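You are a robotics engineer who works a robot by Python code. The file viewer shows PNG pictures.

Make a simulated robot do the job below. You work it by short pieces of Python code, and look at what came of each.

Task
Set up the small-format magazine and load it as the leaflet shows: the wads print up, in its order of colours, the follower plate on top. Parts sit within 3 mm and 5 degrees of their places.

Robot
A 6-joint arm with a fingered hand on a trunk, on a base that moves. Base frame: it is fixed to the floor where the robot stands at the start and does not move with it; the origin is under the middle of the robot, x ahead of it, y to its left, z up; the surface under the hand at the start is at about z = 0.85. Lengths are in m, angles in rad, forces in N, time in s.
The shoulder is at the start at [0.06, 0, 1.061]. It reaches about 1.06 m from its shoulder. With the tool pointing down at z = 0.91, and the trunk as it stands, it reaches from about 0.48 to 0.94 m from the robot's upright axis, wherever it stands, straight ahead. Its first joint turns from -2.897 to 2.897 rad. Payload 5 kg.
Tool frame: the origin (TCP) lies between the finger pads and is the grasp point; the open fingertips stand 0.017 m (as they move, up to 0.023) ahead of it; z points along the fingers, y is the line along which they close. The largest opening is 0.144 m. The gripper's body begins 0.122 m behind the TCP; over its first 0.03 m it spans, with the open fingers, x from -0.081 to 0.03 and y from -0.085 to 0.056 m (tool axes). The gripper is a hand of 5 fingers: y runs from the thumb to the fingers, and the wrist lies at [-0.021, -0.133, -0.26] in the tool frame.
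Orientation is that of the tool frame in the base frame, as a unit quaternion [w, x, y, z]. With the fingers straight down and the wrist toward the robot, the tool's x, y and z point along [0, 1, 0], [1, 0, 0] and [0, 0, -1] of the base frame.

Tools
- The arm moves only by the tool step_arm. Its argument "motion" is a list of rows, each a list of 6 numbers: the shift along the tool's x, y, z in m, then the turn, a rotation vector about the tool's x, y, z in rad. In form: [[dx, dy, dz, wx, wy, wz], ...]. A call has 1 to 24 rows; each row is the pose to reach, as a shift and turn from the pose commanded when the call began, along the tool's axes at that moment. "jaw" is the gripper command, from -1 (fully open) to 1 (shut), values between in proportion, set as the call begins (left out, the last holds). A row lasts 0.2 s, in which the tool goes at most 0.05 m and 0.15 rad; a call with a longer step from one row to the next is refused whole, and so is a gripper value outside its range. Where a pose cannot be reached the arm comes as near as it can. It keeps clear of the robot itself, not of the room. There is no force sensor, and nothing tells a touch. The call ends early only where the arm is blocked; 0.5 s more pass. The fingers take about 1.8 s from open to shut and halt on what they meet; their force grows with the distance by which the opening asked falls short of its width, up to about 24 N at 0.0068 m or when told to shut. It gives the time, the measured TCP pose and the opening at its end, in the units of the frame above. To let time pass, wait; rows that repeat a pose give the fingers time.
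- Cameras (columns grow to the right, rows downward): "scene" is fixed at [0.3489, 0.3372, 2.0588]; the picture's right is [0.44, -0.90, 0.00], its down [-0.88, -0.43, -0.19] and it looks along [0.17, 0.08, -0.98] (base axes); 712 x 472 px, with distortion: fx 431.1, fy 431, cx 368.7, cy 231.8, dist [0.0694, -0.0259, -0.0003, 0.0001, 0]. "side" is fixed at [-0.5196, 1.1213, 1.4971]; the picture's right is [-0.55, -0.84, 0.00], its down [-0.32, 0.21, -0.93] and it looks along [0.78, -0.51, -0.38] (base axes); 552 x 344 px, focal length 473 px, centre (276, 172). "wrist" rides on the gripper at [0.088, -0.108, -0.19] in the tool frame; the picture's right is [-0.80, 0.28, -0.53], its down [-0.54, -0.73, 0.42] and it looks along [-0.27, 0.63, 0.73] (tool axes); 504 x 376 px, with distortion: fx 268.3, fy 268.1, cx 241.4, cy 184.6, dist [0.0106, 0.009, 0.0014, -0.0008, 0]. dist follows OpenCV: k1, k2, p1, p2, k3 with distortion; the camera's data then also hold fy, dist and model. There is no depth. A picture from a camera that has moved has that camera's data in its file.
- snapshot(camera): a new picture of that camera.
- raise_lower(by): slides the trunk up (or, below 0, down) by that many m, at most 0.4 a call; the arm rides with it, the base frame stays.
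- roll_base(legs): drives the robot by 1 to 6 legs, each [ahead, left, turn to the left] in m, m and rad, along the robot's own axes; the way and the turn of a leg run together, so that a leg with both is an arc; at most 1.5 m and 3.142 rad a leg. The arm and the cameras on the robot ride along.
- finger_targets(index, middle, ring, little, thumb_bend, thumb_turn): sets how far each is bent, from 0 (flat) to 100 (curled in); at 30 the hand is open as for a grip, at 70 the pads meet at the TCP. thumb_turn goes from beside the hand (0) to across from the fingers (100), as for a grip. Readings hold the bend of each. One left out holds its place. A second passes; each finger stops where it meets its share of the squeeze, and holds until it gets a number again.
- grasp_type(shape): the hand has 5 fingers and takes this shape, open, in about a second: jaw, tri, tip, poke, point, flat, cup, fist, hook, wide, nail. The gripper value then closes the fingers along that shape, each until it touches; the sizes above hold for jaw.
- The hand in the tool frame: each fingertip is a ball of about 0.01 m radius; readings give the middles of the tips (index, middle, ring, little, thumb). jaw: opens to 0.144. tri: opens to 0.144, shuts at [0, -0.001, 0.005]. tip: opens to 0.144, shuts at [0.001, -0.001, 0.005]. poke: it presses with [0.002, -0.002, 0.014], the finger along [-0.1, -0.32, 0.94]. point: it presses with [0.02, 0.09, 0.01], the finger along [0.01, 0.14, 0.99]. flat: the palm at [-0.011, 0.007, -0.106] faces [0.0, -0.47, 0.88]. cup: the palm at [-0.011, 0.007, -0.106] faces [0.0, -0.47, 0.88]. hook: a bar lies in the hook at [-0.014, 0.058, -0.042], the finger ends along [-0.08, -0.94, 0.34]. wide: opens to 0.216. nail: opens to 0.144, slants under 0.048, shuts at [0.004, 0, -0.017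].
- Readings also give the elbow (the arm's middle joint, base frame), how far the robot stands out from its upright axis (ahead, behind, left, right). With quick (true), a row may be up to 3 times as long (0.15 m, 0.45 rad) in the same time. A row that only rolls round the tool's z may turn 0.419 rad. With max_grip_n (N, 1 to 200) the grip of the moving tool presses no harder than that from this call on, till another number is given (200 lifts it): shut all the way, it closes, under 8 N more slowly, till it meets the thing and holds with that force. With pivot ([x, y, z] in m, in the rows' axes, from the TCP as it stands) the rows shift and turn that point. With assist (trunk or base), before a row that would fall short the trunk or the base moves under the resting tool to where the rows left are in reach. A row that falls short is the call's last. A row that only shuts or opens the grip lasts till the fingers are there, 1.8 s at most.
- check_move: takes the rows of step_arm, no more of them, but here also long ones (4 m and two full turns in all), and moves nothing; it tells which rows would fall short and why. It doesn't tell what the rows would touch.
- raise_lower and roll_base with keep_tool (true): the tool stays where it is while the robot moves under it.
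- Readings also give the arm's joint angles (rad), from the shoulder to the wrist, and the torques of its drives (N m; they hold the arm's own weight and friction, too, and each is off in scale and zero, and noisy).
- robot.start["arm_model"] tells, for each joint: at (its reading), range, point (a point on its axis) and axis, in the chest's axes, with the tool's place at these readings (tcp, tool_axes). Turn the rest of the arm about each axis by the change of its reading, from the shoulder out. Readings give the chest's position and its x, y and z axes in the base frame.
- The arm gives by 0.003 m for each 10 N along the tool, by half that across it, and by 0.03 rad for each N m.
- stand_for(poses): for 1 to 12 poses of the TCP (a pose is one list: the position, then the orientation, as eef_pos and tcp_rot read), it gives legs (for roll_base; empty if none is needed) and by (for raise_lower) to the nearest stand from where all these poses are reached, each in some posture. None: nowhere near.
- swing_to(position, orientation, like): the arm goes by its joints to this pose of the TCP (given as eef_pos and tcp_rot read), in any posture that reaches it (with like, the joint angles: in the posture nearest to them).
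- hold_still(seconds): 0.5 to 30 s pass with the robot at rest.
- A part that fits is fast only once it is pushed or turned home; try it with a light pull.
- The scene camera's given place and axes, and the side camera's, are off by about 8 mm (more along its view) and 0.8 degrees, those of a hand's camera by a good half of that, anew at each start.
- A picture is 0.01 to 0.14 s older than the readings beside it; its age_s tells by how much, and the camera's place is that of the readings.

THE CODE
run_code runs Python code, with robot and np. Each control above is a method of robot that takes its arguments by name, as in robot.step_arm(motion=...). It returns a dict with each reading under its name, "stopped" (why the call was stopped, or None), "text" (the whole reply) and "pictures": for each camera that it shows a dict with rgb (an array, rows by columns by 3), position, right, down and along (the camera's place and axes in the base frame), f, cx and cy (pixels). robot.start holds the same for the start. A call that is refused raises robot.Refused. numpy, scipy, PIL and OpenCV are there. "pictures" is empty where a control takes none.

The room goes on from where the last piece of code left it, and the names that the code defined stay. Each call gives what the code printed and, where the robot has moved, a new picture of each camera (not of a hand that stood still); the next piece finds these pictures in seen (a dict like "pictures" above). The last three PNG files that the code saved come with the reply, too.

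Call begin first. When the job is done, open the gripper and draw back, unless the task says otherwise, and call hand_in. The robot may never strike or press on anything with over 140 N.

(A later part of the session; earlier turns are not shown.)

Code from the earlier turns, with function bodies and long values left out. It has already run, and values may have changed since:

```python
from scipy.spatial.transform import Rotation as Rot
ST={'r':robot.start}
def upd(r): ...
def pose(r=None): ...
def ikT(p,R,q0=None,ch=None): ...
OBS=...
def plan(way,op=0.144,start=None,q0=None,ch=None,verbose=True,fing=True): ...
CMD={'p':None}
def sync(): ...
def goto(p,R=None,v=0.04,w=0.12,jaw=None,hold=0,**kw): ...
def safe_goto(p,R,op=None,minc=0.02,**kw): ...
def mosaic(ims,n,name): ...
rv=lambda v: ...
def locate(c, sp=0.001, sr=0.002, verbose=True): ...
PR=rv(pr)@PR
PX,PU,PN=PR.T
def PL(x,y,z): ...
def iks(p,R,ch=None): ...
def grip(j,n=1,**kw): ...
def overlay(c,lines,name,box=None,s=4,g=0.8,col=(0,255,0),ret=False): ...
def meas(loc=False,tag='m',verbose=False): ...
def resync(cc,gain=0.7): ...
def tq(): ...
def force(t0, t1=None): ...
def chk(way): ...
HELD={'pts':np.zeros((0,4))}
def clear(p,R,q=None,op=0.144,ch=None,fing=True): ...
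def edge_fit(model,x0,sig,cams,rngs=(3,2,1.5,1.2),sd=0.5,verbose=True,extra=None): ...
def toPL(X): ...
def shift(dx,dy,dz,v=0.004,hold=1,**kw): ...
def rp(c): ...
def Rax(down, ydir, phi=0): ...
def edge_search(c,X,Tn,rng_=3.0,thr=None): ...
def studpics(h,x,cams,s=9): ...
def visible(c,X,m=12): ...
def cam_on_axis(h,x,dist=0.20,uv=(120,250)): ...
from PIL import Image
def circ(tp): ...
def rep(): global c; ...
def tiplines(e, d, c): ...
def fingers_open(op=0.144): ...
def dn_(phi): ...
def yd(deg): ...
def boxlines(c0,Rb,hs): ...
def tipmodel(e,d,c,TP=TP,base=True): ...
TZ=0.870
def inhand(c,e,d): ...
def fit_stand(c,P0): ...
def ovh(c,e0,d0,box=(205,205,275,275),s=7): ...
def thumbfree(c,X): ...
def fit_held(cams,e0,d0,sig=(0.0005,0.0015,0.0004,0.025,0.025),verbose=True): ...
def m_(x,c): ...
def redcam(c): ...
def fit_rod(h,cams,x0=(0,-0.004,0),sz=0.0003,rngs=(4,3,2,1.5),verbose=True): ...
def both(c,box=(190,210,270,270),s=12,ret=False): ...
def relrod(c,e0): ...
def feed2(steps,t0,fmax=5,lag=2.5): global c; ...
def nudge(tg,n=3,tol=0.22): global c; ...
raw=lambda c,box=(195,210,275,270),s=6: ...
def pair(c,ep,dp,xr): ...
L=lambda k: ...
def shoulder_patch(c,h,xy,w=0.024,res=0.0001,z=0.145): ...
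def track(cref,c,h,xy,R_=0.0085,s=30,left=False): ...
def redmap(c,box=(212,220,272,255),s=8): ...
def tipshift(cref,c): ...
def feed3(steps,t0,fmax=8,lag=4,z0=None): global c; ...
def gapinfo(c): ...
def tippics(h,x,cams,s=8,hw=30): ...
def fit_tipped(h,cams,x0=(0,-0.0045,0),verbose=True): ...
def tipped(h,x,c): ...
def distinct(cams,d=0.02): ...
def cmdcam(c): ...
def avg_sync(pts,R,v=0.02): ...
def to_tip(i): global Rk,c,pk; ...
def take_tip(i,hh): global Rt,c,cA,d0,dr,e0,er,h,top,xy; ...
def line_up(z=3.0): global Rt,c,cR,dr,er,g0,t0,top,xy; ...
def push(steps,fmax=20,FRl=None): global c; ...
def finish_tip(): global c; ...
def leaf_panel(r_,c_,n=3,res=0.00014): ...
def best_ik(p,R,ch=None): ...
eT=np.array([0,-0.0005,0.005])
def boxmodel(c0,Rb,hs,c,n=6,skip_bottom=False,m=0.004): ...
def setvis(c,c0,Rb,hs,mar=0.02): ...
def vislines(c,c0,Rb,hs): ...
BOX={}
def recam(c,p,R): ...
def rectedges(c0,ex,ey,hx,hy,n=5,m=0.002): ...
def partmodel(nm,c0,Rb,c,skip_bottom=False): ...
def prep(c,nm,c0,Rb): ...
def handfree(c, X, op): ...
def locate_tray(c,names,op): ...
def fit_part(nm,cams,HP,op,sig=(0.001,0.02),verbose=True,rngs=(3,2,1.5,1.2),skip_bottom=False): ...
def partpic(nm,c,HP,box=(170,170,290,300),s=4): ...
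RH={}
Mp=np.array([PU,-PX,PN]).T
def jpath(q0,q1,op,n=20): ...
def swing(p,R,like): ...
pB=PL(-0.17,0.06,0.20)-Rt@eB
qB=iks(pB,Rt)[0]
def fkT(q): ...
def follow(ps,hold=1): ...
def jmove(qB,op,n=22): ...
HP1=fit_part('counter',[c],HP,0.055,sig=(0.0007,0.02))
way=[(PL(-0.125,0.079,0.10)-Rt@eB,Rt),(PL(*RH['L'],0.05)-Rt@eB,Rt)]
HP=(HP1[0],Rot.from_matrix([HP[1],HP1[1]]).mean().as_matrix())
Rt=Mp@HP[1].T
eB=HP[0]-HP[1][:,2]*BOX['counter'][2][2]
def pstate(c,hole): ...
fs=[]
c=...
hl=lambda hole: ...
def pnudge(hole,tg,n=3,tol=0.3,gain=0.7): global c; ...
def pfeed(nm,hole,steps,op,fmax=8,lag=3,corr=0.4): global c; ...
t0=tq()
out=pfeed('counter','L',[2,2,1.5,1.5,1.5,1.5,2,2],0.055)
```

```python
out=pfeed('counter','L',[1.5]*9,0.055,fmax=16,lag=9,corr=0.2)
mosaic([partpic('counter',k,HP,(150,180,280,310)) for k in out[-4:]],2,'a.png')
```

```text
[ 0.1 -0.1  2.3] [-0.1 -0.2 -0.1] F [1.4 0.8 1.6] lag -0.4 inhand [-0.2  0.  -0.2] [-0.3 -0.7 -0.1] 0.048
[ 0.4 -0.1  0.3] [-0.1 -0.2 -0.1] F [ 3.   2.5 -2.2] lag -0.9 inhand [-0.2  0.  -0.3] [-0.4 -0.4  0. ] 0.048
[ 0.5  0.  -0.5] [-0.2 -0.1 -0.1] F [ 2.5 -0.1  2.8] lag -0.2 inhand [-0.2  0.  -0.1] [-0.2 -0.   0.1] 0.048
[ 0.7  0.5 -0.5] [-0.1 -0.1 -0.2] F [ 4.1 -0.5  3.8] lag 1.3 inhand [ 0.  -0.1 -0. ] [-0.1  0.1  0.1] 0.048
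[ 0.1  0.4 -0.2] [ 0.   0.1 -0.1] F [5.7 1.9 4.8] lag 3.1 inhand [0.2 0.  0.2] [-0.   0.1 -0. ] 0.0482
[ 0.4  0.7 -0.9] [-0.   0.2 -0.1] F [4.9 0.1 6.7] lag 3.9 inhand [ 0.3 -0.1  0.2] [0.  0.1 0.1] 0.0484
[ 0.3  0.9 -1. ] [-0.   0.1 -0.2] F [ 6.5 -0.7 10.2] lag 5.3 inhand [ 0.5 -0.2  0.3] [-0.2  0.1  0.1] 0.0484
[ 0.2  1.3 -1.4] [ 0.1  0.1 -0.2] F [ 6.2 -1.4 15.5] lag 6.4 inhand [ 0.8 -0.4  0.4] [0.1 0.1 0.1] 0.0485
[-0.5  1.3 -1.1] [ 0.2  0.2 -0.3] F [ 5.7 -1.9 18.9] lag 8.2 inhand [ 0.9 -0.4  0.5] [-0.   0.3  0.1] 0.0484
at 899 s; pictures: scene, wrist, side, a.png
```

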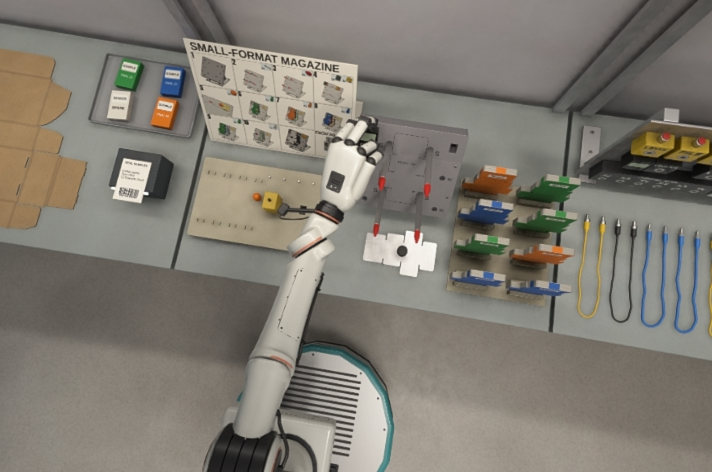

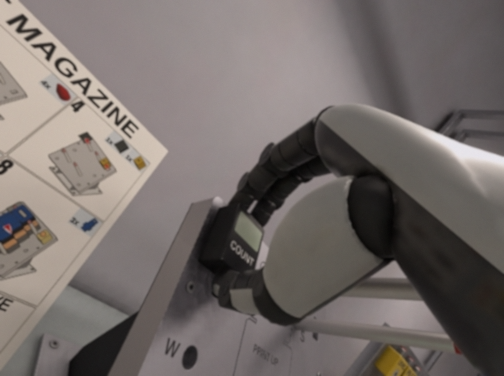

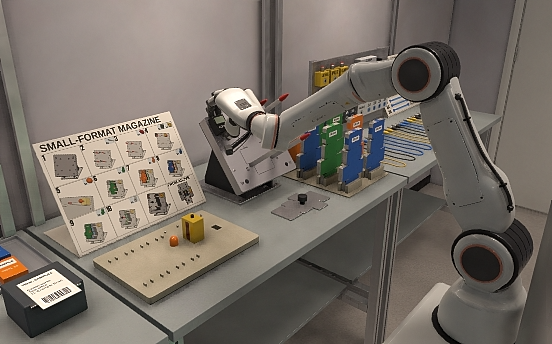

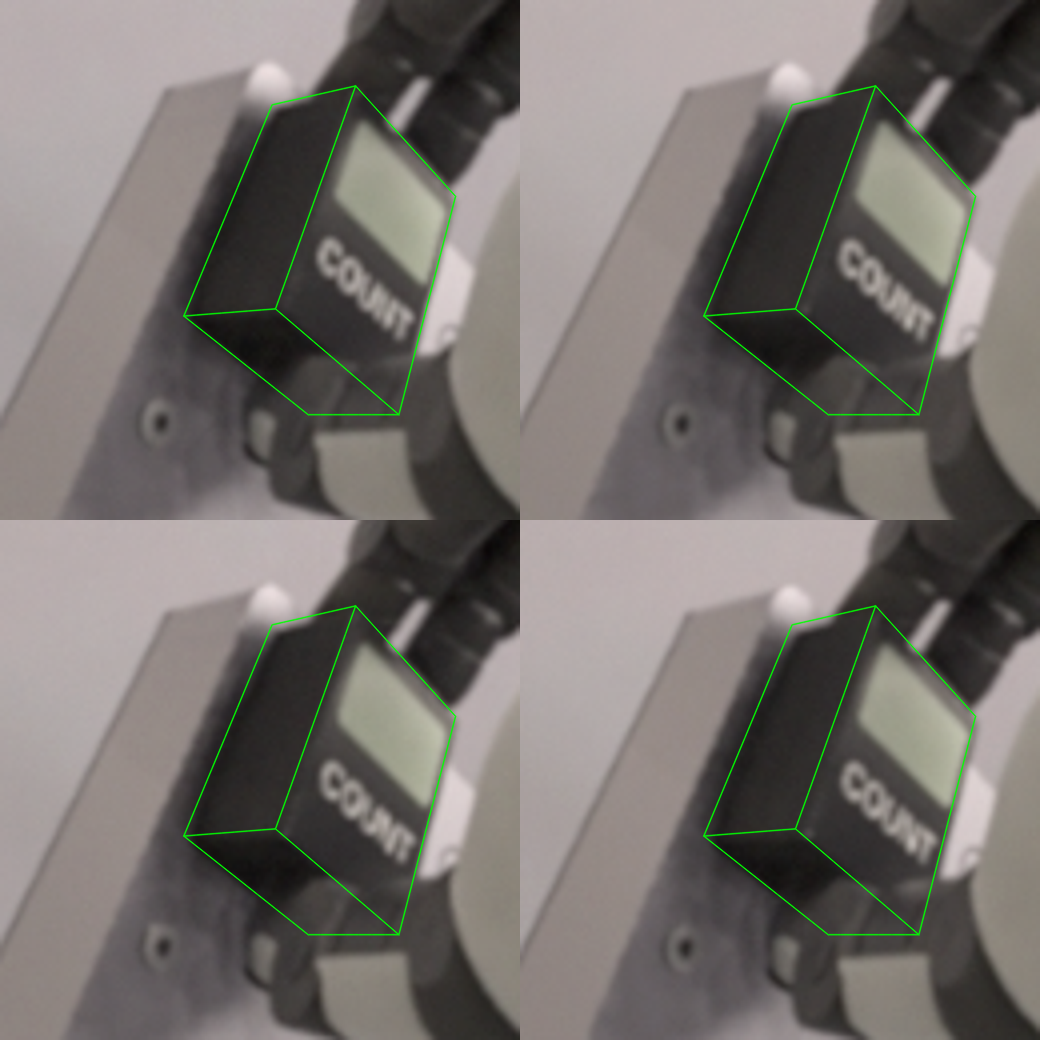

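```python
def cmdstate(hole): return pstate(dict(tp=CMD['p'],tR=CMD['R']),hole)[0]
print(cmdstate('L'))
goto(PL(*RH['L'],-0.0015)-Rt@eB,Rt,v=0.003,hold=1);c=meas(True);print(pstate(c,'L'),force(t0)@PR)
grip(0.05,6)
HELD['pts']=np.zeros((0,4))
goto(CMD['p']+PN*0.03-PX*0.003,v=0.006,hold=1);c1=meas(True,verbose=True)
goto(CMD['p']+PN*0.06-PX*0.02,v=0.015,hold=1);c2=meas(True,verbose=True)
def fit_onplate(nm,hole,cams,op):
    c0=PL(*RH[hole],BOX[nm][2][2]);ks=[]
    for c in cams:
        k=prep(c,nm,c0,Mp);X=partmodel(nm,c0,Mp,k,True)[0];k['sel']=handfree(k,X,op);ks.append(k)
    def model(x,c):
        X,Tn=partmodel(nm,c0+PR@x[:3],rv(PR@x[3:])@Mp,c,True);return X[c['sel']],Tn[c['sel']]
    x=edge_fit(model,np.zeros(6),[0.002]*3+[0.04]*3,ks);return c0+PR@x[:3],rv(PR@x[3:])@Mp
cc,Rc_=fit_onplate('counter','L',[c1,c2],0.07)
mosaic([overlay(k,vislines(k,cc,Rc_,BOX['counter'][2]),'',(130,190,260,310),5,ret=True) for k in (c1,c2)],2,'a.png')
OBS['counter']=(PL(*RH['L'],0.0125),PR,np.array([0.0215,0.0275,0.0125]))
```

```text
[-0.8 -0.3 -9.5]
(array([ 0.2,  0.8, -1. ]), array([-0.1,  0.2, -0.2])) [2.9986 2.6711 3.2874]
locate n=6 dp [0.44 0.19 0.37] dr [ 0.06 -0.   -0.04] rms 0.12
locate n=7 dp [-0.76 -0.94 -0.19] dr [ 0.    0.02 -0.02] rms 0.11
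fit [  0.65   0.3   -0.48 -23.78   5.07 -14.82] sd [0.43 0.33 0.5  7.29 6.74 6.52] n [47, 58] rms 0.21
at 905 s; pictures: scene, wrist, side, a.png
```

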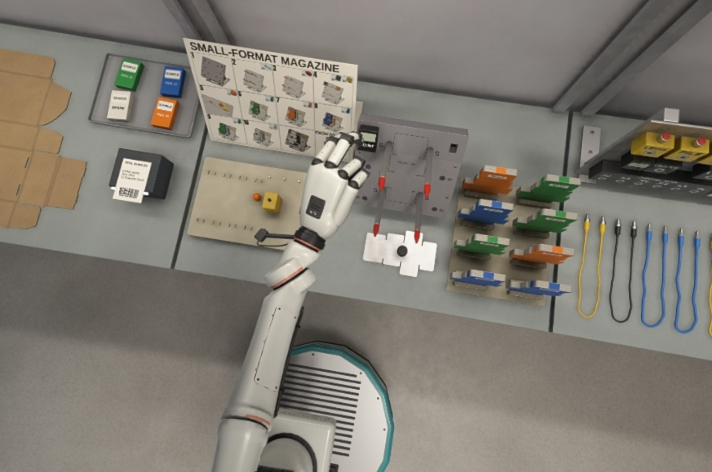

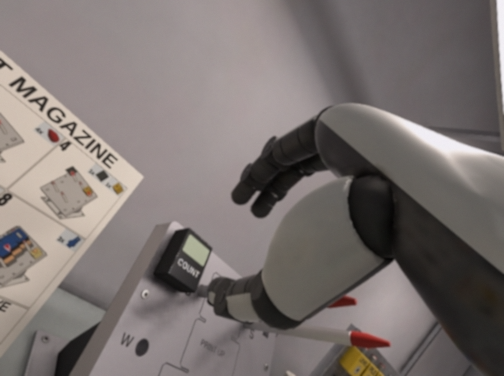

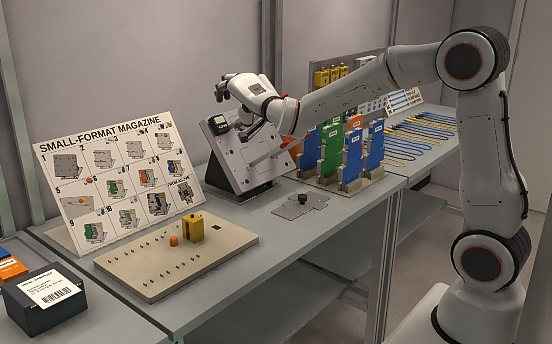

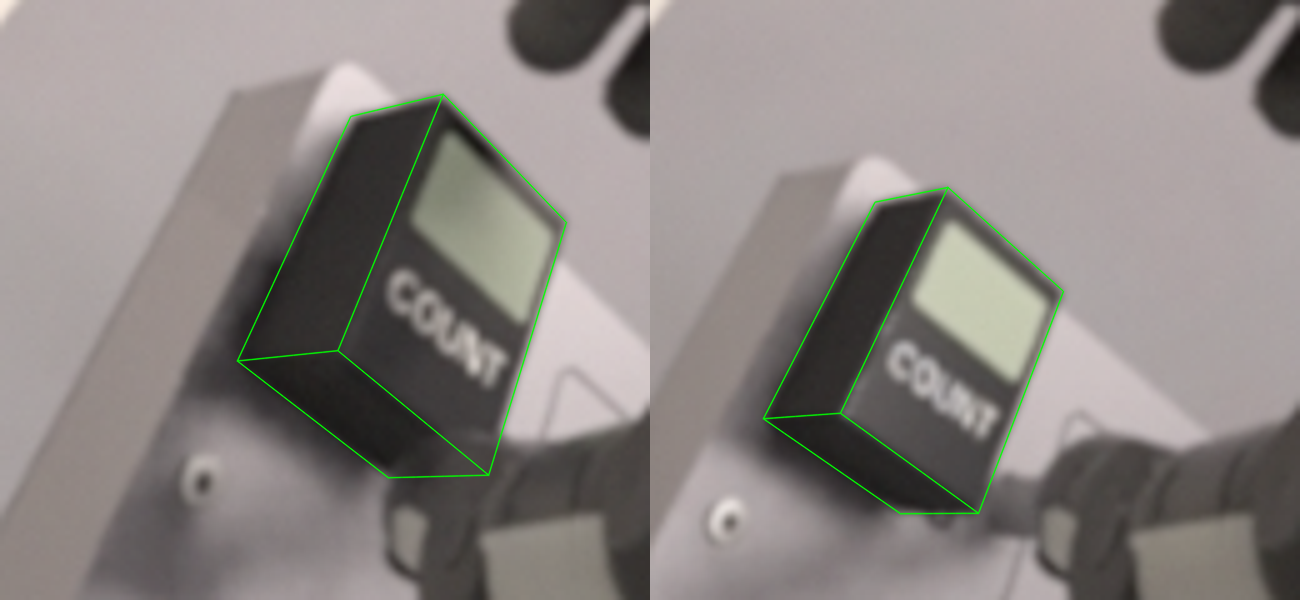

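```python
PHI=-4
cs_,Rs_,hss=BOX['sensor']
Rk=Rax([0,0,-1],[1,0,0],PHI);pk=np.r_[cs_[:2],TZ+0.036]-Rk@eT
safe_goto(pB,Rt,op=0.07,minc=0.015,v=0.03)
pA=np.array([0.62,0.52,1.12]);qA,e_=ikT(pA,Rk,np.array([-0.25,0.1,0,1.6,-0.4,0.9,0.2]));print(qA,e_)
jmove(qA,0.07)
goto(pA,Rk,jaw=0.15,max_grip_n=8)
way=[(pk+[0,0,0.09],Rk),(pk,Rk)];plan(way,op=0.06)
goto(*way[0],v=0.03)
avg_sync([pk+[0,0,z] for z in (0.075,0.06,0.05)],Rk)
goto(pk+[0,0,0.042],Rk,v=0.01,hold=1);c=locate_tray(cmdcam(meas(False)),['sensor'],0.06);print(resync(c,0.6));print(ST['r']['opening'],np.round(c['tips'][[0,1,4]]*1000,1).tolist())
overlay(c,vislines(c,*BOX['sensor']),'a.png',(130,150,330,330),5)
```

```text
[-0.215   0.1086  0.      1.5555 -0.354   0.9731  0.0147] 8.356097415187461e-08
{}
[-0.21  0.1   0.    1.56 -0.35  0.97  0.01]
ik 0.0000 dq 0.04 [-0.22  0.32  0.    1.58 -0.31  0.7   0.14] {'yellow': (0.049, 12)}
ik 0.0000 dq 0.05 [-0.22  0.4   0.    1.69 -0.3   0.47  0.26] {'table': (0.045, 12), 'tray': (0.025, 12), 'yellow': (0.005, 13), 'lamp': (0.024, 11)}
offsets [[0.4, 0.3, 0.4], [0.5, 1.7, -0.5], [0.2, 0.9, -0.8]] [-0.13  0.    0.2 ]
fit [-1.33 -0.51 -0.53 -1.59  0.24 -0.47] sd [0.35 0.21 0.59 2.63 2.74 2.85] n [52] rms 0.35
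(array([-1.3254, -0.5124, -0.5321]), array([-0.091 ,  0.0138, -0.027 ]))
0.0613 [[12.1, 41.2, 6.4], [-11.6, 41.4, 6.0], [-0.3, -41.9, 3.2]]
at 917 s; pictures: scene, wrist, side, a.png
```

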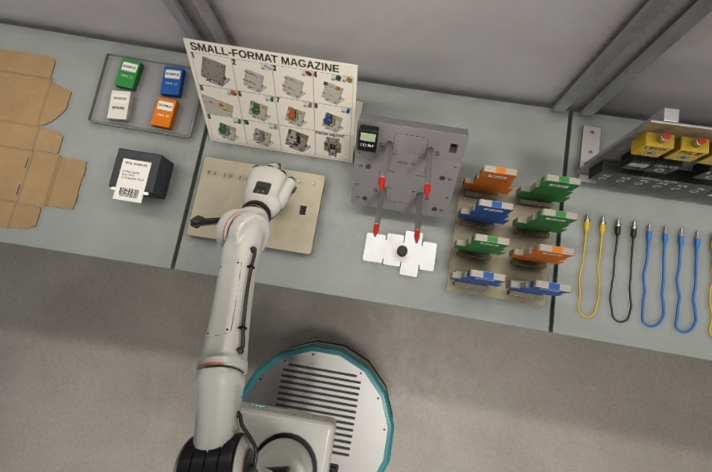

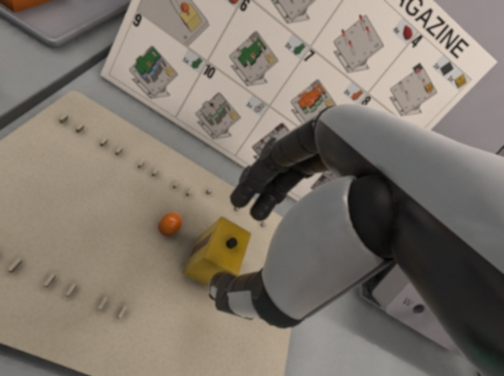

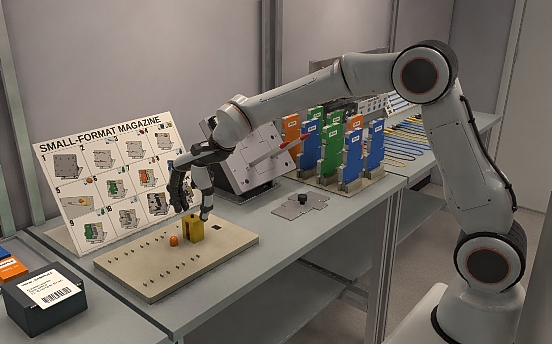

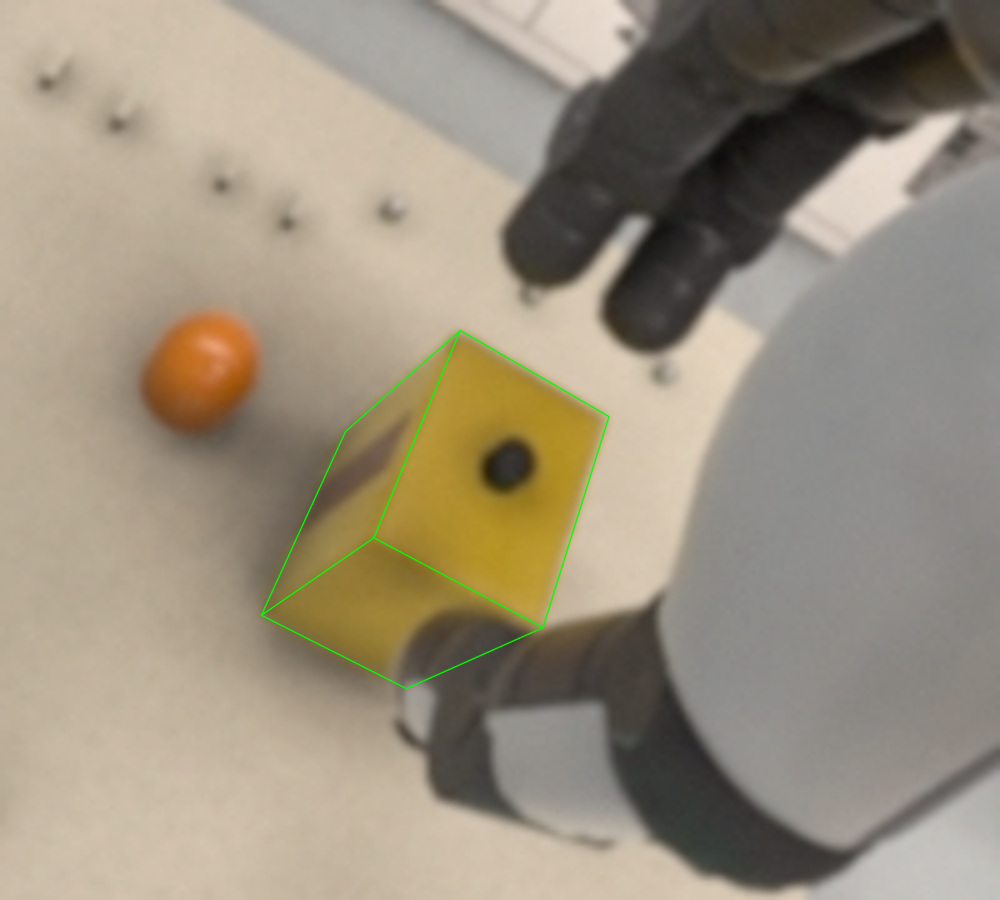

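```python
for z in (0.02,0.006):
    goto(pk+[0,0,z],Rk,v=0.008,hold=1);c=locate_tray(cmdcam(meas(False)),['sensor'],0.06);print(resync(c,0.5))
goto(pk,Rk,v=0.004,hold=1);c=locate_tray(cmdcam(meas(False)),['sensor'],0.06);HP0=(c['tR'].T@(cs_-c['tp']),c['tR'].T@Rs_);print(np.round(HP0[0]*1000,1))
fs=[c]
grip(1.0,8,max_grip_n=8);print(ST['r']['opening'])
grip(1.0,8,max_grip_n=18);fs.append(meas(False));print(ST['r']['opening'],np.round(fs[-1]['tips'][[0,1,4]]*1000,1).tolist());t0=tq()
for s in (0.003,0.004,0.005,0.006,0.02,0.05):
    goto(CMD['p']+[0,0,s],v=0.003 if s<0.01 else 0.01,hold=1);fs.append(meas(False));F=force(t0);print(np.round(F,1),ST['r']['opening'])
    if F[2]<-12:break
ims=[]
for k in (fs[0],fs[1],fs[-2],fs[-1]):
    HP=fit_part('sensor',[k],HP0,0.045,sig=(0.001,0.03));ims.append(partpic('sensor',k,HP,(170,180,290,300)))
mosaic(ims,2,'a.png')
```

```text
fit [ 0.75 -0.84 -0.01 -2.13  0.67 -0.92] sd [0.33 0.19 0.61 2.52 2.69 2.8 ] n [52] rms 0.30
(array([ 0.7514, -0.8355, -0.0061]), array([-0.1223,  0.0382, -0.0524]))
fit [ 0.03 -0.55 -0.59 -1.71  1.06 -0.3 ] sd [0.37 0.2  0.61 2.58 2.83 2.84] n [49] rms 0.34
(array([ 0.0308, -0.5456, -0.5939]), array([-0.0981,  0.0607, -0.0173]))
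fit [ 0.49  0.5  -0.48 -1.55  0.66 -1.17] sd [0.36 0.2  0.58 2.52 2.79 2.81] n [48] rms 0.32
[-0.8 -1.   9.9]
0.042
0.0388 [[13.0, 29.4, 5.7], [-12.2, 29.3, 6.2], [1.1, -33.3, 4.0]]
[-2.   0.3 -0.3] 0.0387
[-0.7 -0.2 -1.6] 0.0389
[-3.5  1.1  0.5] 0.0389
[-2.2 -0.4 -0.8] 0.0389
[-3.7 -0.   0.2] 0.0389
[-6.4 -0.4  0.8] 0.0389
fit [ 0.13  0.03 -0.25 -4.94  2.52 -7.54] sd [0.27 0.48 0.68 7.65 4.75 7.73] n [47] rms 0.28
fit [  0.14  -0.6    0.3   -4.47   5.34 -10.16] sd [0.28 0.55 0.7  8.92 4.87 8.05] n [46] rms 0.30
fit [ 0.49 -0.89  0.08  3.63  3.1   3.24] sd [0.25 0.42 0.66 6.29 4.25 6.8 ] n [48] rms 0.29
fit [ 0.34 -0.77  0.2   0.88  6.64  1.32] sd [0.24 0.4  0.66 5.88 4.14 6.84] n [50] rms 0.29
at 930 s; pictures: scene, wrist, side, a.png
```

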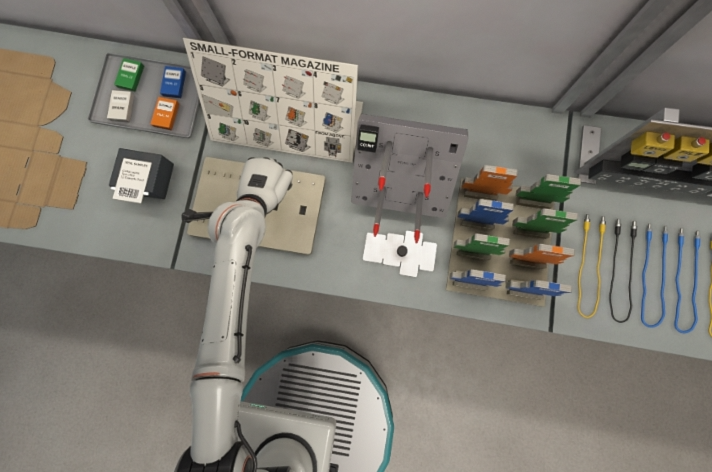

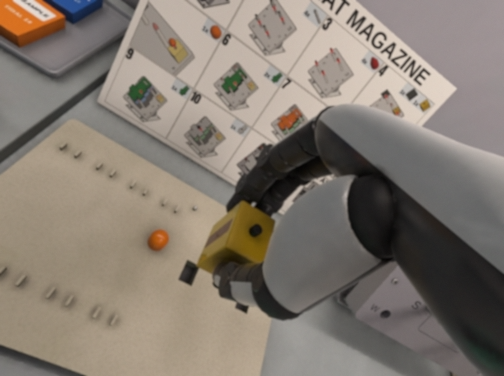

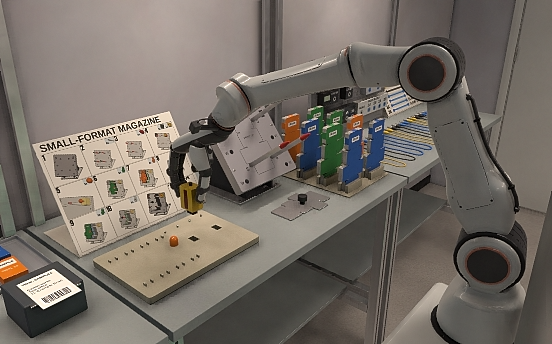

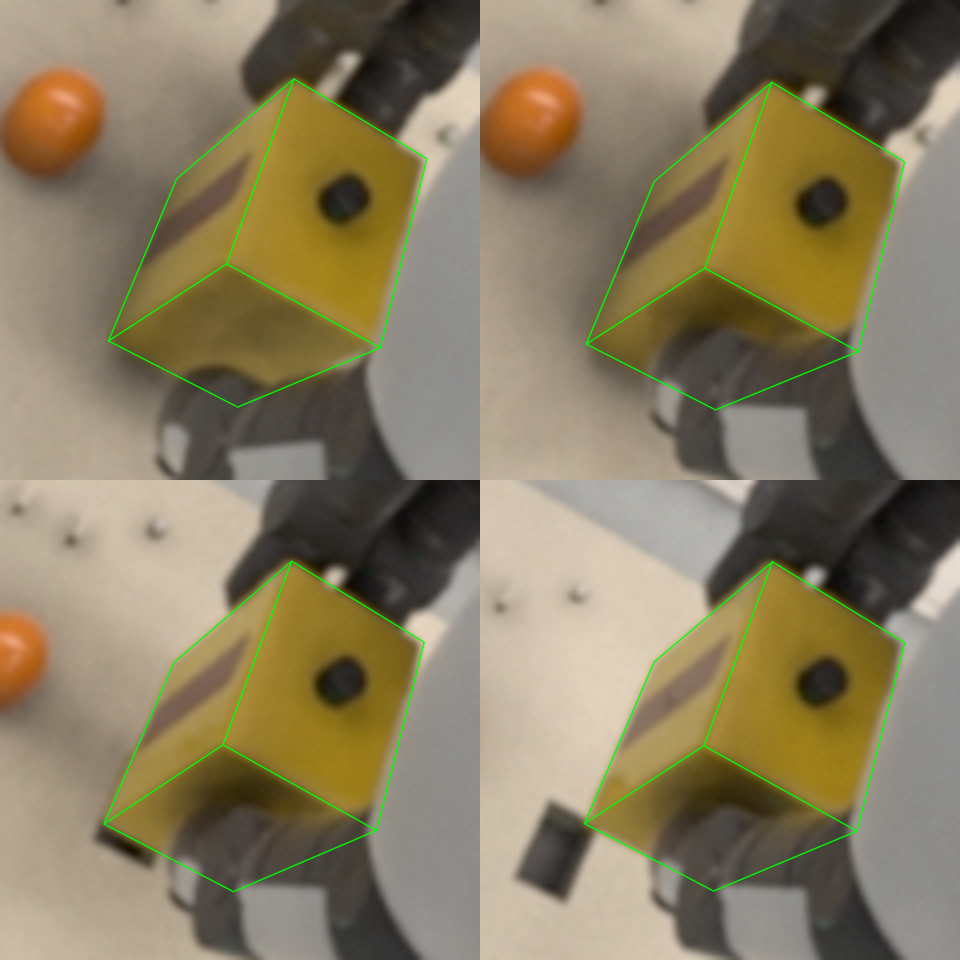

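```python
HP=fit_part('sensor',fs[-2:],HP0,0.045,sig=(0.0008,0.02))
k=fs[-1];xp=edge_fit(lambda x,c:rectedges(np.r_[cs_[:2]+x[:2],TZ],np.array([1.,0,0]),np.array([0,1.,0]),0.0125+x[2],0.0085+x[3]),np.zeros(4),[0.003,0.003,0.001,0.001],[dict(k,mask=False)])
del OBS['yellow']
HELD['pts']=np.array([np.r_[HP[0]+HP[1]@np.array([sx*0.016,sy*0.011,sz]),0.007] for sx in (-1,0,1) for sy in (-1,1) for sz in (-0.024,0,0.024)])
Rt=Mp@HP[1].T;eB=HP[0]-HP[1][:,2]*BOX['sensor'][2][2]
pA=np.array([0.58,0.46,1.16]);safe_goto(pA,Rk,op=0.045,v=0.03,hold=1)
pB=PL(-0.08,0.10,0.24)-Rt@eB;print(pB,iks(pB,Rt));qB=[q for q in iks(pB,Rt) if q[5]<0][0]
ps=jpath(np.array(ST['r']['joint angles']),qB,0.045);print(np.round([p for p,R in ps[::4]],3));print(chk(ps[1:]))
way=[(PL(0.11,0.10,0.22)-Rt@eB,Rt),(PL(0.11,0.079,0.12)-Rt@eB,Rt),(PL(*RH['R'],0.06)-Rt@eB,Rt),(PL(*RH['R'],0.0)-Rt@eB,Rt)]
plan(way,op=0.045,start=(pB,Rt),q0=qB)
```

```text
fit [ 0.44 -0.85  0.1   1.98  4.42  2.55] sd [0.18 0.31 0.5  4.29 2.99 4.77] n [48, 50] rms 0.29
fit [-0.5   0.86  0.38  0.41] sd [0.2 0.2 0.2 0.2] n [19] rms 0.11
[0.6306 0.2701 1.2752] [array([ 0.4028, -0.2266,  0.    ,  2.0235, -1.0209, -0.5819,  1.2971]), array([ 0.4028, -0.2265,  0.    ,  2.0236,  1.8236,  0.5817, -2.142 ])]
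{'rod_ur': (0.087, 28), 'rod_ul': (0.016, 40), 'rod_ll': (0.098, 28)}
[[0.579 0.46  1.16 ]
 [0.631 0.36  1.184]
 [0.659 0.287 1.224]
 [0.668 0.249 1.262]
 [0.658 0.247 1.283]
 [0.631 0.27  1.275]]
every row is in reach
fingertips at the last pose, as now bent (base frame): [[0.541, 0.459, 1.293], [0.549, 0.436, 1.292], [0.464, 0.379, 1.324], [0.463, 0.361, 1.326], [0.508, 0.436, 1.245]]
ik 0.0000 dq 0.05 [ 0.76  0.11  0.    1.7  -1.11 -0.98  1.55] {'rod_ur': (0.044, 31), 'rod_ul': (0.054, 31)}
ik 0.0000 dq 0.04 [ 0.67  0.3   0.    1.66 -0.94 -0.93  1.32] {'rod_ur': (0.035, 31)}
ik 0.0000 dq 0.03 [ 0.61  0.42  0.    1.58 -0.86 -0.89  1.21] {'rod_ur': (0.027, 32)}
ik 0.0000 dq 0.05 [ 0.56  0.56  0.    1.46 -0.81 -0.86  1.15] {'plate': (-0.0, 40), 'rack': (0.059, 28), 'rod_ur': (0.022, 8), 'rod_lr': (0.035, 0)}
at 932 s; pictures: scene, wrist, side
```

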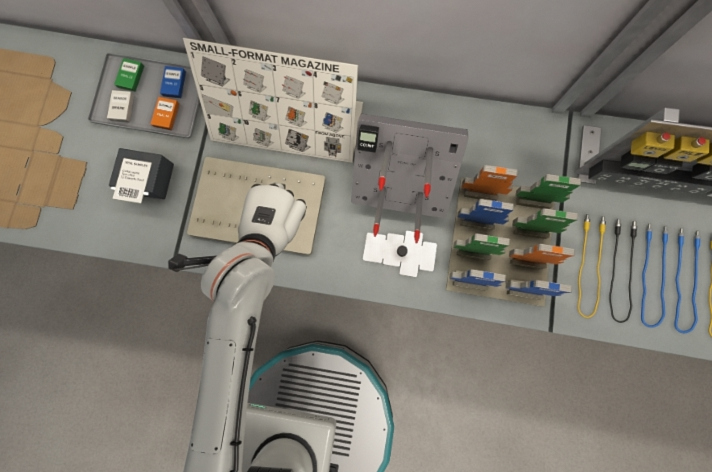

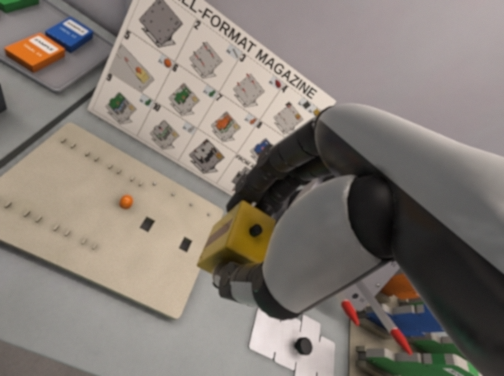

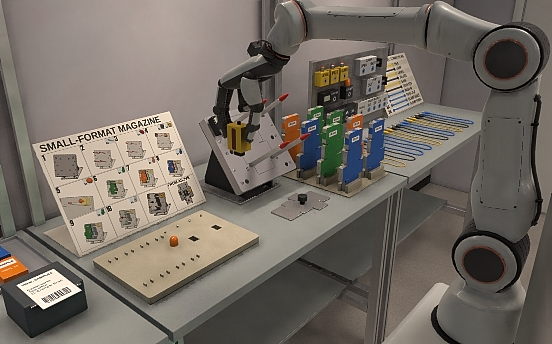

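```python
pA=np.array([0.56,0.46,1.25]);safe_goto(pA,Rk,op=0.045,v=0.03,hold=1)
ps=jpath(np.array(ST['r']['joint angles']),qB,0.045)
assert min(min(v[0] for v in clear(p,R,None,0.045).values()) for p,R in ps)>0.04
jmove(qB,0.045);goto(pB,Rt,hold=1)
assert ST['r']['joint angles'][5]<0
goto(*way[0],v=0.03,hold=1);c=meas(True,verbose=True);resync(c,0.8)
HP1=fit_part('sensor',[c],HP,0.045,sig=(0.0007,0.02))
fs=[]
for P_ in ((0.11,0.079,0.12),(*RH['R'],0.07),(*RH['R'],0.045),(*RH['R'],0.025)):
    goto(PL(*P_)-Rt@eB,Rt,v=0.015,hold=1);k=meas(False);c=locate(k,verbose=True);fs.append(c);print(pstate(c,'R'),pstate(k,'R'));resync(c,0.7)
HP1=fit_part('sensor',fs,HP,0.045,sig=(0.0007,0.02))
mosaic([overlay(k,hl('R')+vislines(k,k['tp']+k['tR']@HP[0],k['tR']@HP[1],BOX['sensor'][2]),'',(150,190,290,310),4,ret=True) for k in fs],2,'a.png')
```

```text
{'rod_ur': (0.097, 28), 'rod_ul': (0.058, 31)}
{'rod_ur': (0.097, 28), 'rod_ul': (0.058, 31)}
[ 0.41 -0.23  0.    2.04 -1.   -0.59  1.28]
locate n=11 dp [ 0.46 -0.52 -0.04] dr [-0.03  0.   -0.04] rms 0.10
fit [ -0.39   0.06   0.08   9.22 -13.33  11.85] sd [0.2  0.31 0.52 5.69 4.24 6.53] n [52] rms 0.39
locate n=12 dp [ 0.13 -0.6   0.17] dr [-0.02  0.02 -0.06] rms 0.07
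(array([  7.8,   0.5, 116.8]), array([ 0. , -0.1, -0. ])) (array([  7.2,   0.3, 116.8]), array([ 0.1,  0. , -0. ]))
locate n=12 dp [ 0.01 -0.45 -0.1 ] dr [ 0.01  0.04 -0.07] rms 0.05
(array([-0.4,  0.3, 69.3]), array([-0. , -0.1, -0. ])) (array([-0.9,  0.4, 69.4]), array([-0. , -0.1,  0. ]))
locate n=12 dp [ 0.35 -0.76  0.24] dr [-0.02  0.05 -0.04] rms 0.11
(array([-0.4, -0.4, 45.2]), array([-0.1,  0.3,  0.3])) (array([-1.2, -0.8, 45.3]), array([-0.1,  0.4,  0.3]))
locate n=11 dp [-0.68 -0.24 -0.21] dr [-0.03  0.04  0.  ] rms 0.04
(array([-0.4, -0.1, 25.2]), array([-0.1, -0.1, -0.1])) (array([-0.7,  0.5, 24.8]), array([-0.1, -0.1, -0.1]))
fit [-0.6   0.21  0.29 10.85  3.59 14.68] sd [0.15 0.23 0.41 2.92 2.16 3.9 ] n [48, 48, 46, 50] rms 0.34
at 946 s; pictures: scene, wrist, side, a.png
```

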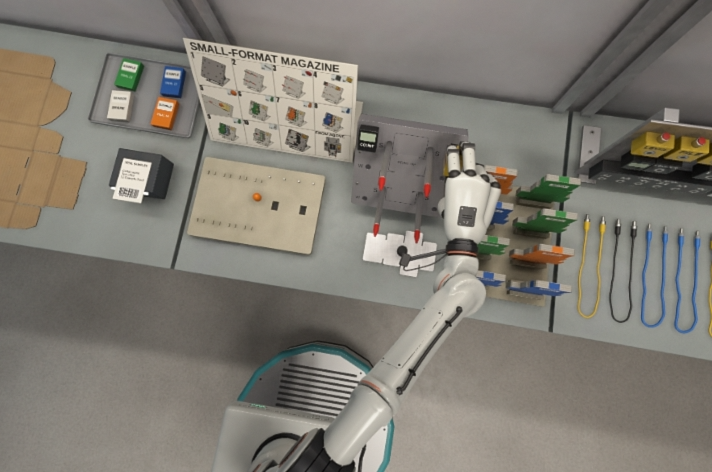

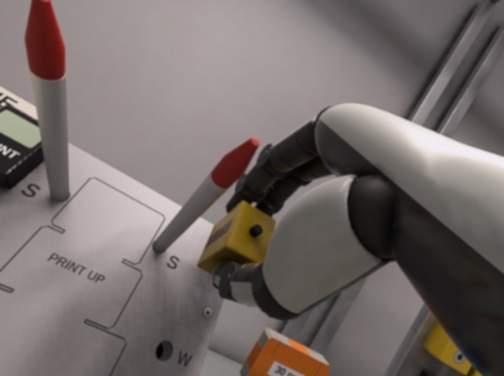

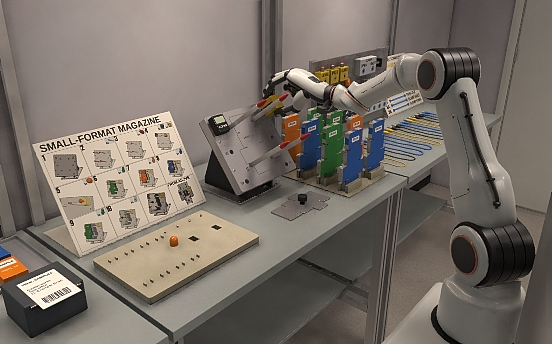

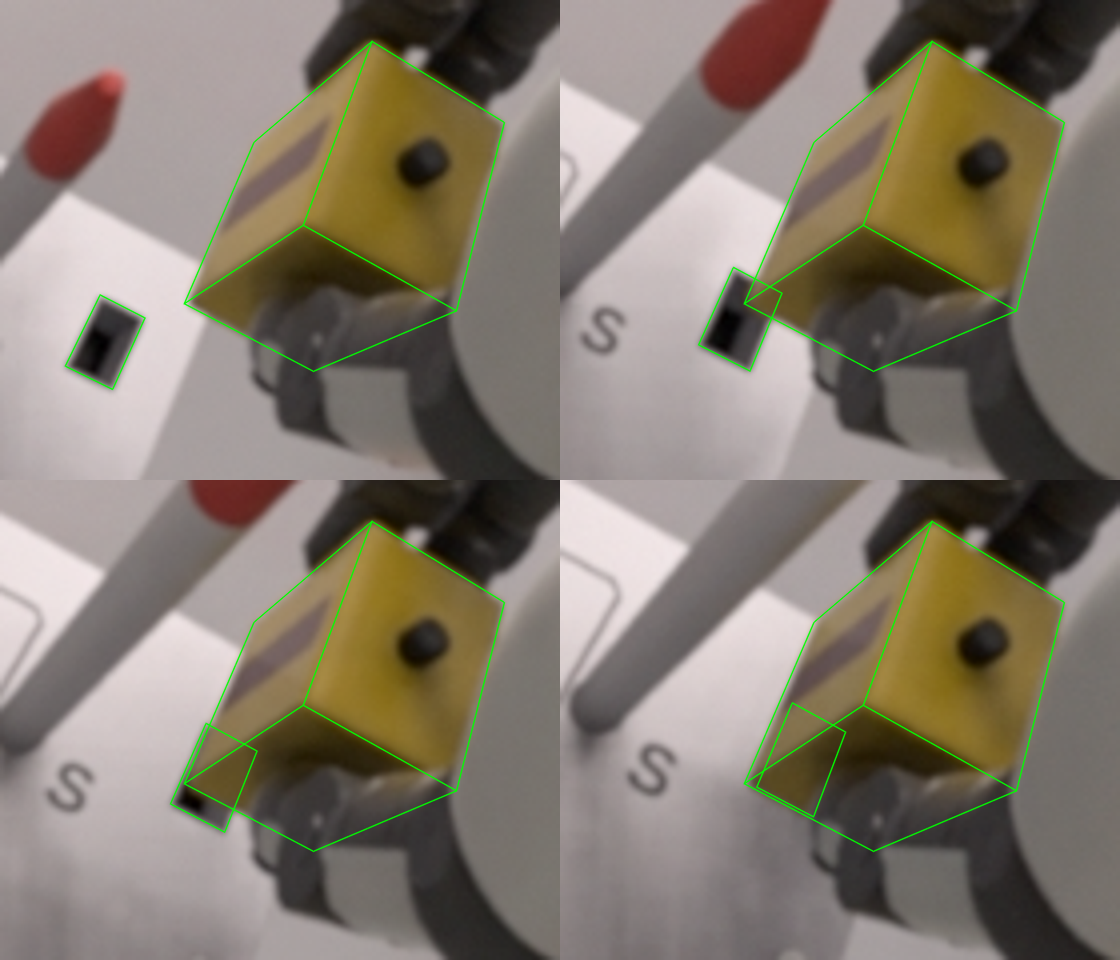

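```python
HP=(HP[0]*0.25+HP1[0]*0.75,Rot.from_matrix([HP[1],HP1[1]]).mean(weights=[0.3,0.7]).as_matrix())
Rt=Mp@HP[1].T;eB=HP[0]-HP[1][:,2]*BOX['sensor'][2][2]
goto(PL(*RH['R'],0.019)-Rt@eB,Rt,v=0.004,hold=1)
pnudge('R',(0,0,17));t0=tq()
out=pfeed('sensor','R',[2,2,1.5,1.5,1.5,1.5,2,2],0.045,fmax=7)
mosaic([partpic('sensor',k,HP,(150,180,280,310)) for k in out[-4:]],2,'a.png')
```

```text
[ 0.3  1.  19.7] [ 0.2  0.3 -0.1]
   [-0.3 -0.  17. ] [ 0.2  0.3 -0.1]
   [ 0.7 -0.9 17.4] [ 0.1  0.3 -0.1]
   [ 0.5 -0.5 17.7] [ 0.1  0.3 -0.1]
[-0.1 -0.3 15.1] [ 0.1  0.2 -0.1] F [-0.3 -1.   2.2] lag -0.6 inhand [ 0.1  0.3 -0.1] [ 0.4  0.1 -0.3] 0.0393
[ 0.4 -0.7 12.8] [ 0.2  0.3 -0.1] F [ 0.2  1.7 -2.1] lag -0.9 inhand [ 0.1  0.3 -0.1] [ 0.3  0.1 -0.4] 0.0393
[-0.2  0.3 11.1] [ 0.1  0.3 -0.1] F [ 0.5  1.1 -2. ] lag -1.1 inhand [ 0.1  0.3 -0.1] [ 0.2 -0.1 -0.3] 0.0393
[-0.3  0.5 11.1] [ 0.1  0.2 -0.1] F [ 0.5 -1.   1.4] lag 0.4 inhand [ 0.2  0.3 -0.1] [ 0.2  0.1 -0.4] 0.0393
[-0.4  0.3  8. ] [ 0.1  0.3 -0.1] F [ 0.6 -0.7 -2. ] lag -1.2 inhand [ 0.2  0.2 -0.2] [ 0.1 -0.1 -0.3] 0.0393
[-0.4  0.1  7.9] [ 0.1  0.2 -0.1] F [ 0.6 -0.3  0.1] lag 0.2 inhand [ 0.2  0.2 -0.2] [ 0.2 -0.1 -0.4] 0.0393
[-0.   0.2  5.4] [ 0.1  0.3 -0.1] F [-0.  -1.4  0.2] lag -0.3 inhand [ 0.1  0.2 -0.2] [ 0.2  0.2 -0.5] 0.0393
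[0.5 0.2 4.2] [ 0.   0.3 -0.1] F [-0.7 -1.9  0.7] lag 0.5 inhand [ 0.1  0.2 -0.1] [ 0.1  0.5 -0.2] 0.0392
at 954 s; pictures: scene, wrist, side, a.png
```

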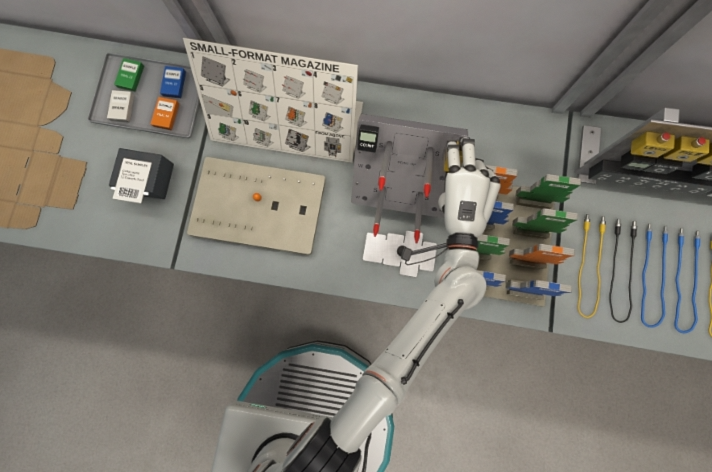

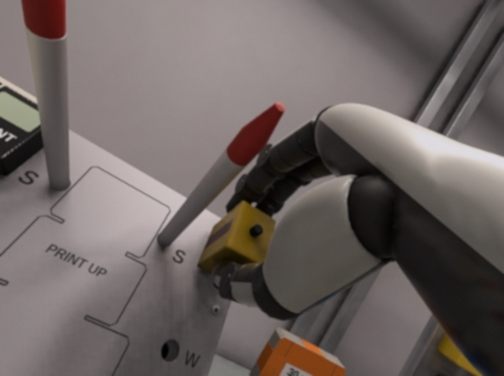

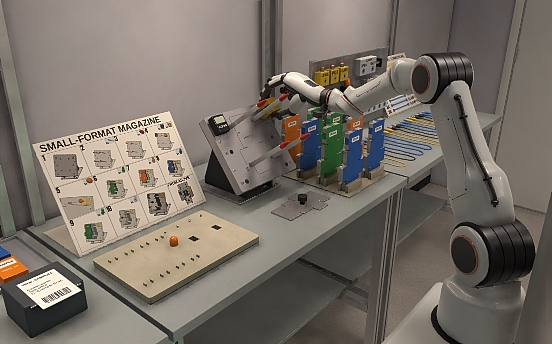

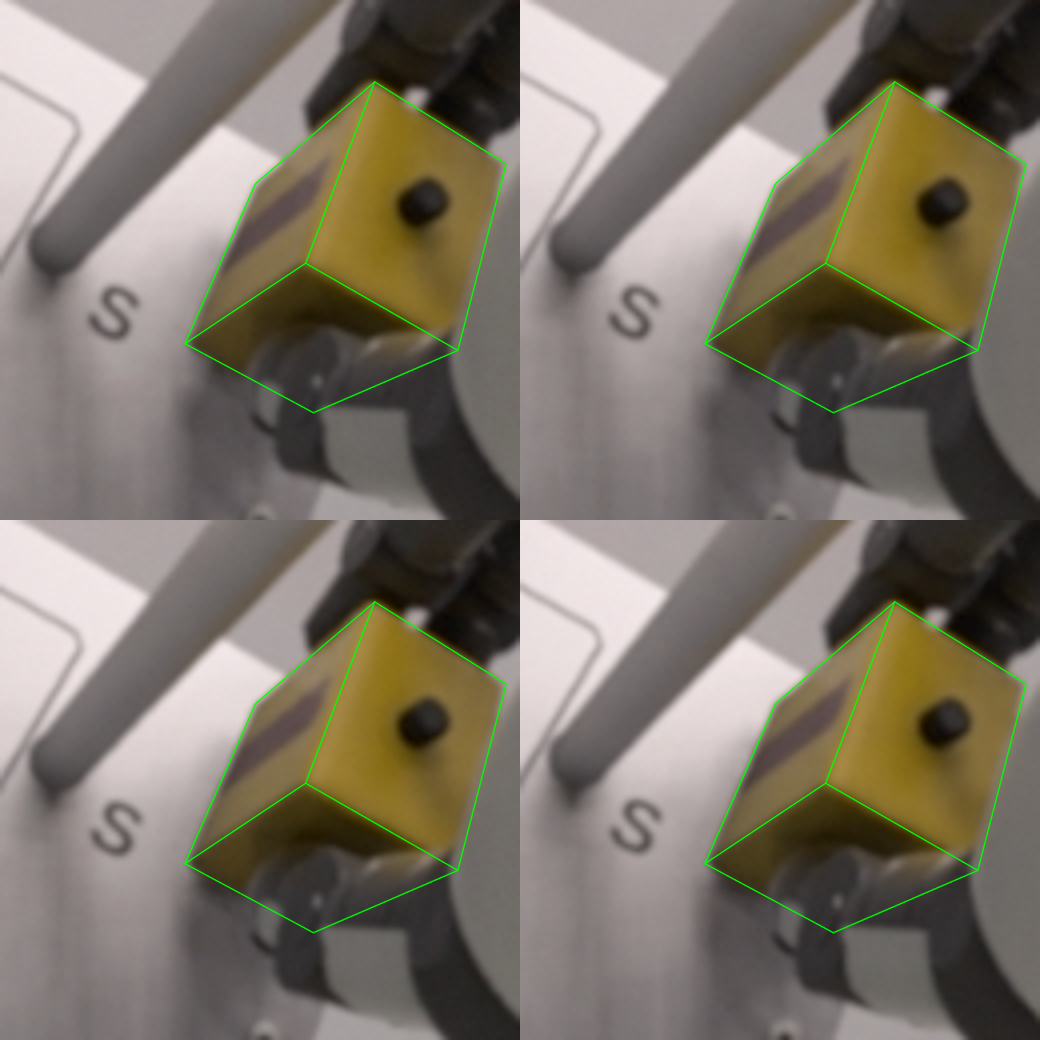

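```python
out=pfeed('sensor','R',[1.5]*9,0.045,fmax=14,lag=9,corr=0.2)
print(cmdstate('R'))
mosaic([partpic('sensor',k,HP,(150,180,280,310)) for k in out[-2:]],2,'a.png')
```

```text
[ 0.1 -0.1  2.6] [ 0.2  0.3 -0.1] F [ 0.1  0.2 -0.6] lag -0.1 inhand [ 0.3  0.2 -0. ] [0.2 0.4 0.1] 0.0392
[ 0.  -0.1  0.7] [ 0.1  0.2 -0.1] F [ 1.1  1.  -3.4] lag -0.5 inhand [ 0.3  0.2 -0. ] [0.2 0.5 0. ] 0.0391
[-0.1  0.   0.2] [ 0.   0.2 -0.1] F [ 0.5 -1.2  1.4] lag 0.5 inhand [ 0.3  0.3 -0. ] [-0.1  0.3 -0.1] 0.0391
[ 0.   0.1 -0.1] [ 0.   0.2 -0.1] F [-0.5 -1.6  4.5] lag 1.7 inhand [0.3 0.3 0. ] [-0.2  0.4  0.1] 0.0391
[ 0.1  0.2 -0.3] [ 0.   0.3 -0.1] F [-0.6 -2.3  6.7] lag 3.0 inhand [0.2 0.3 0. ] [-0.2  0.1  0.2] 0.039
[ 0.1  0.3 -0.5] [ 0.   0.2 -0.1] F [-0.3 -2.9  9.2] lag 4.3 inhand [0.3 0.2 0.1] [-0.2  0.3  0.2] 0.0398
[ 0.2  0.5 -0.6] [ 0.   0.3 -0. ] F [-2.7 -4.8 13.1] lag 5.7 inhand [0.2 0.2 0. ] [-0.2  0.1  0.2] 0.04
[ 0.2  0.5 -0.6] [ 0.   0.2 -0. ] F [-0.3 -3.9 12.1] lag 7.2 inhand [0.3 0.2 0. ] [-0.2  0.3  0.1] 0.04
[ 0.2  0.6 -0.8] [0.1 0.2 0. ] F [-2.2 -3.8 16.2] lag 8.5 inhand [0.2 0.3 0.1] [-0.2  0.1  0.2] 0.0405
[ -0.5  -0.4 -10.7]
at 958 s; pictures: scene, wrist, side, a.png
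```

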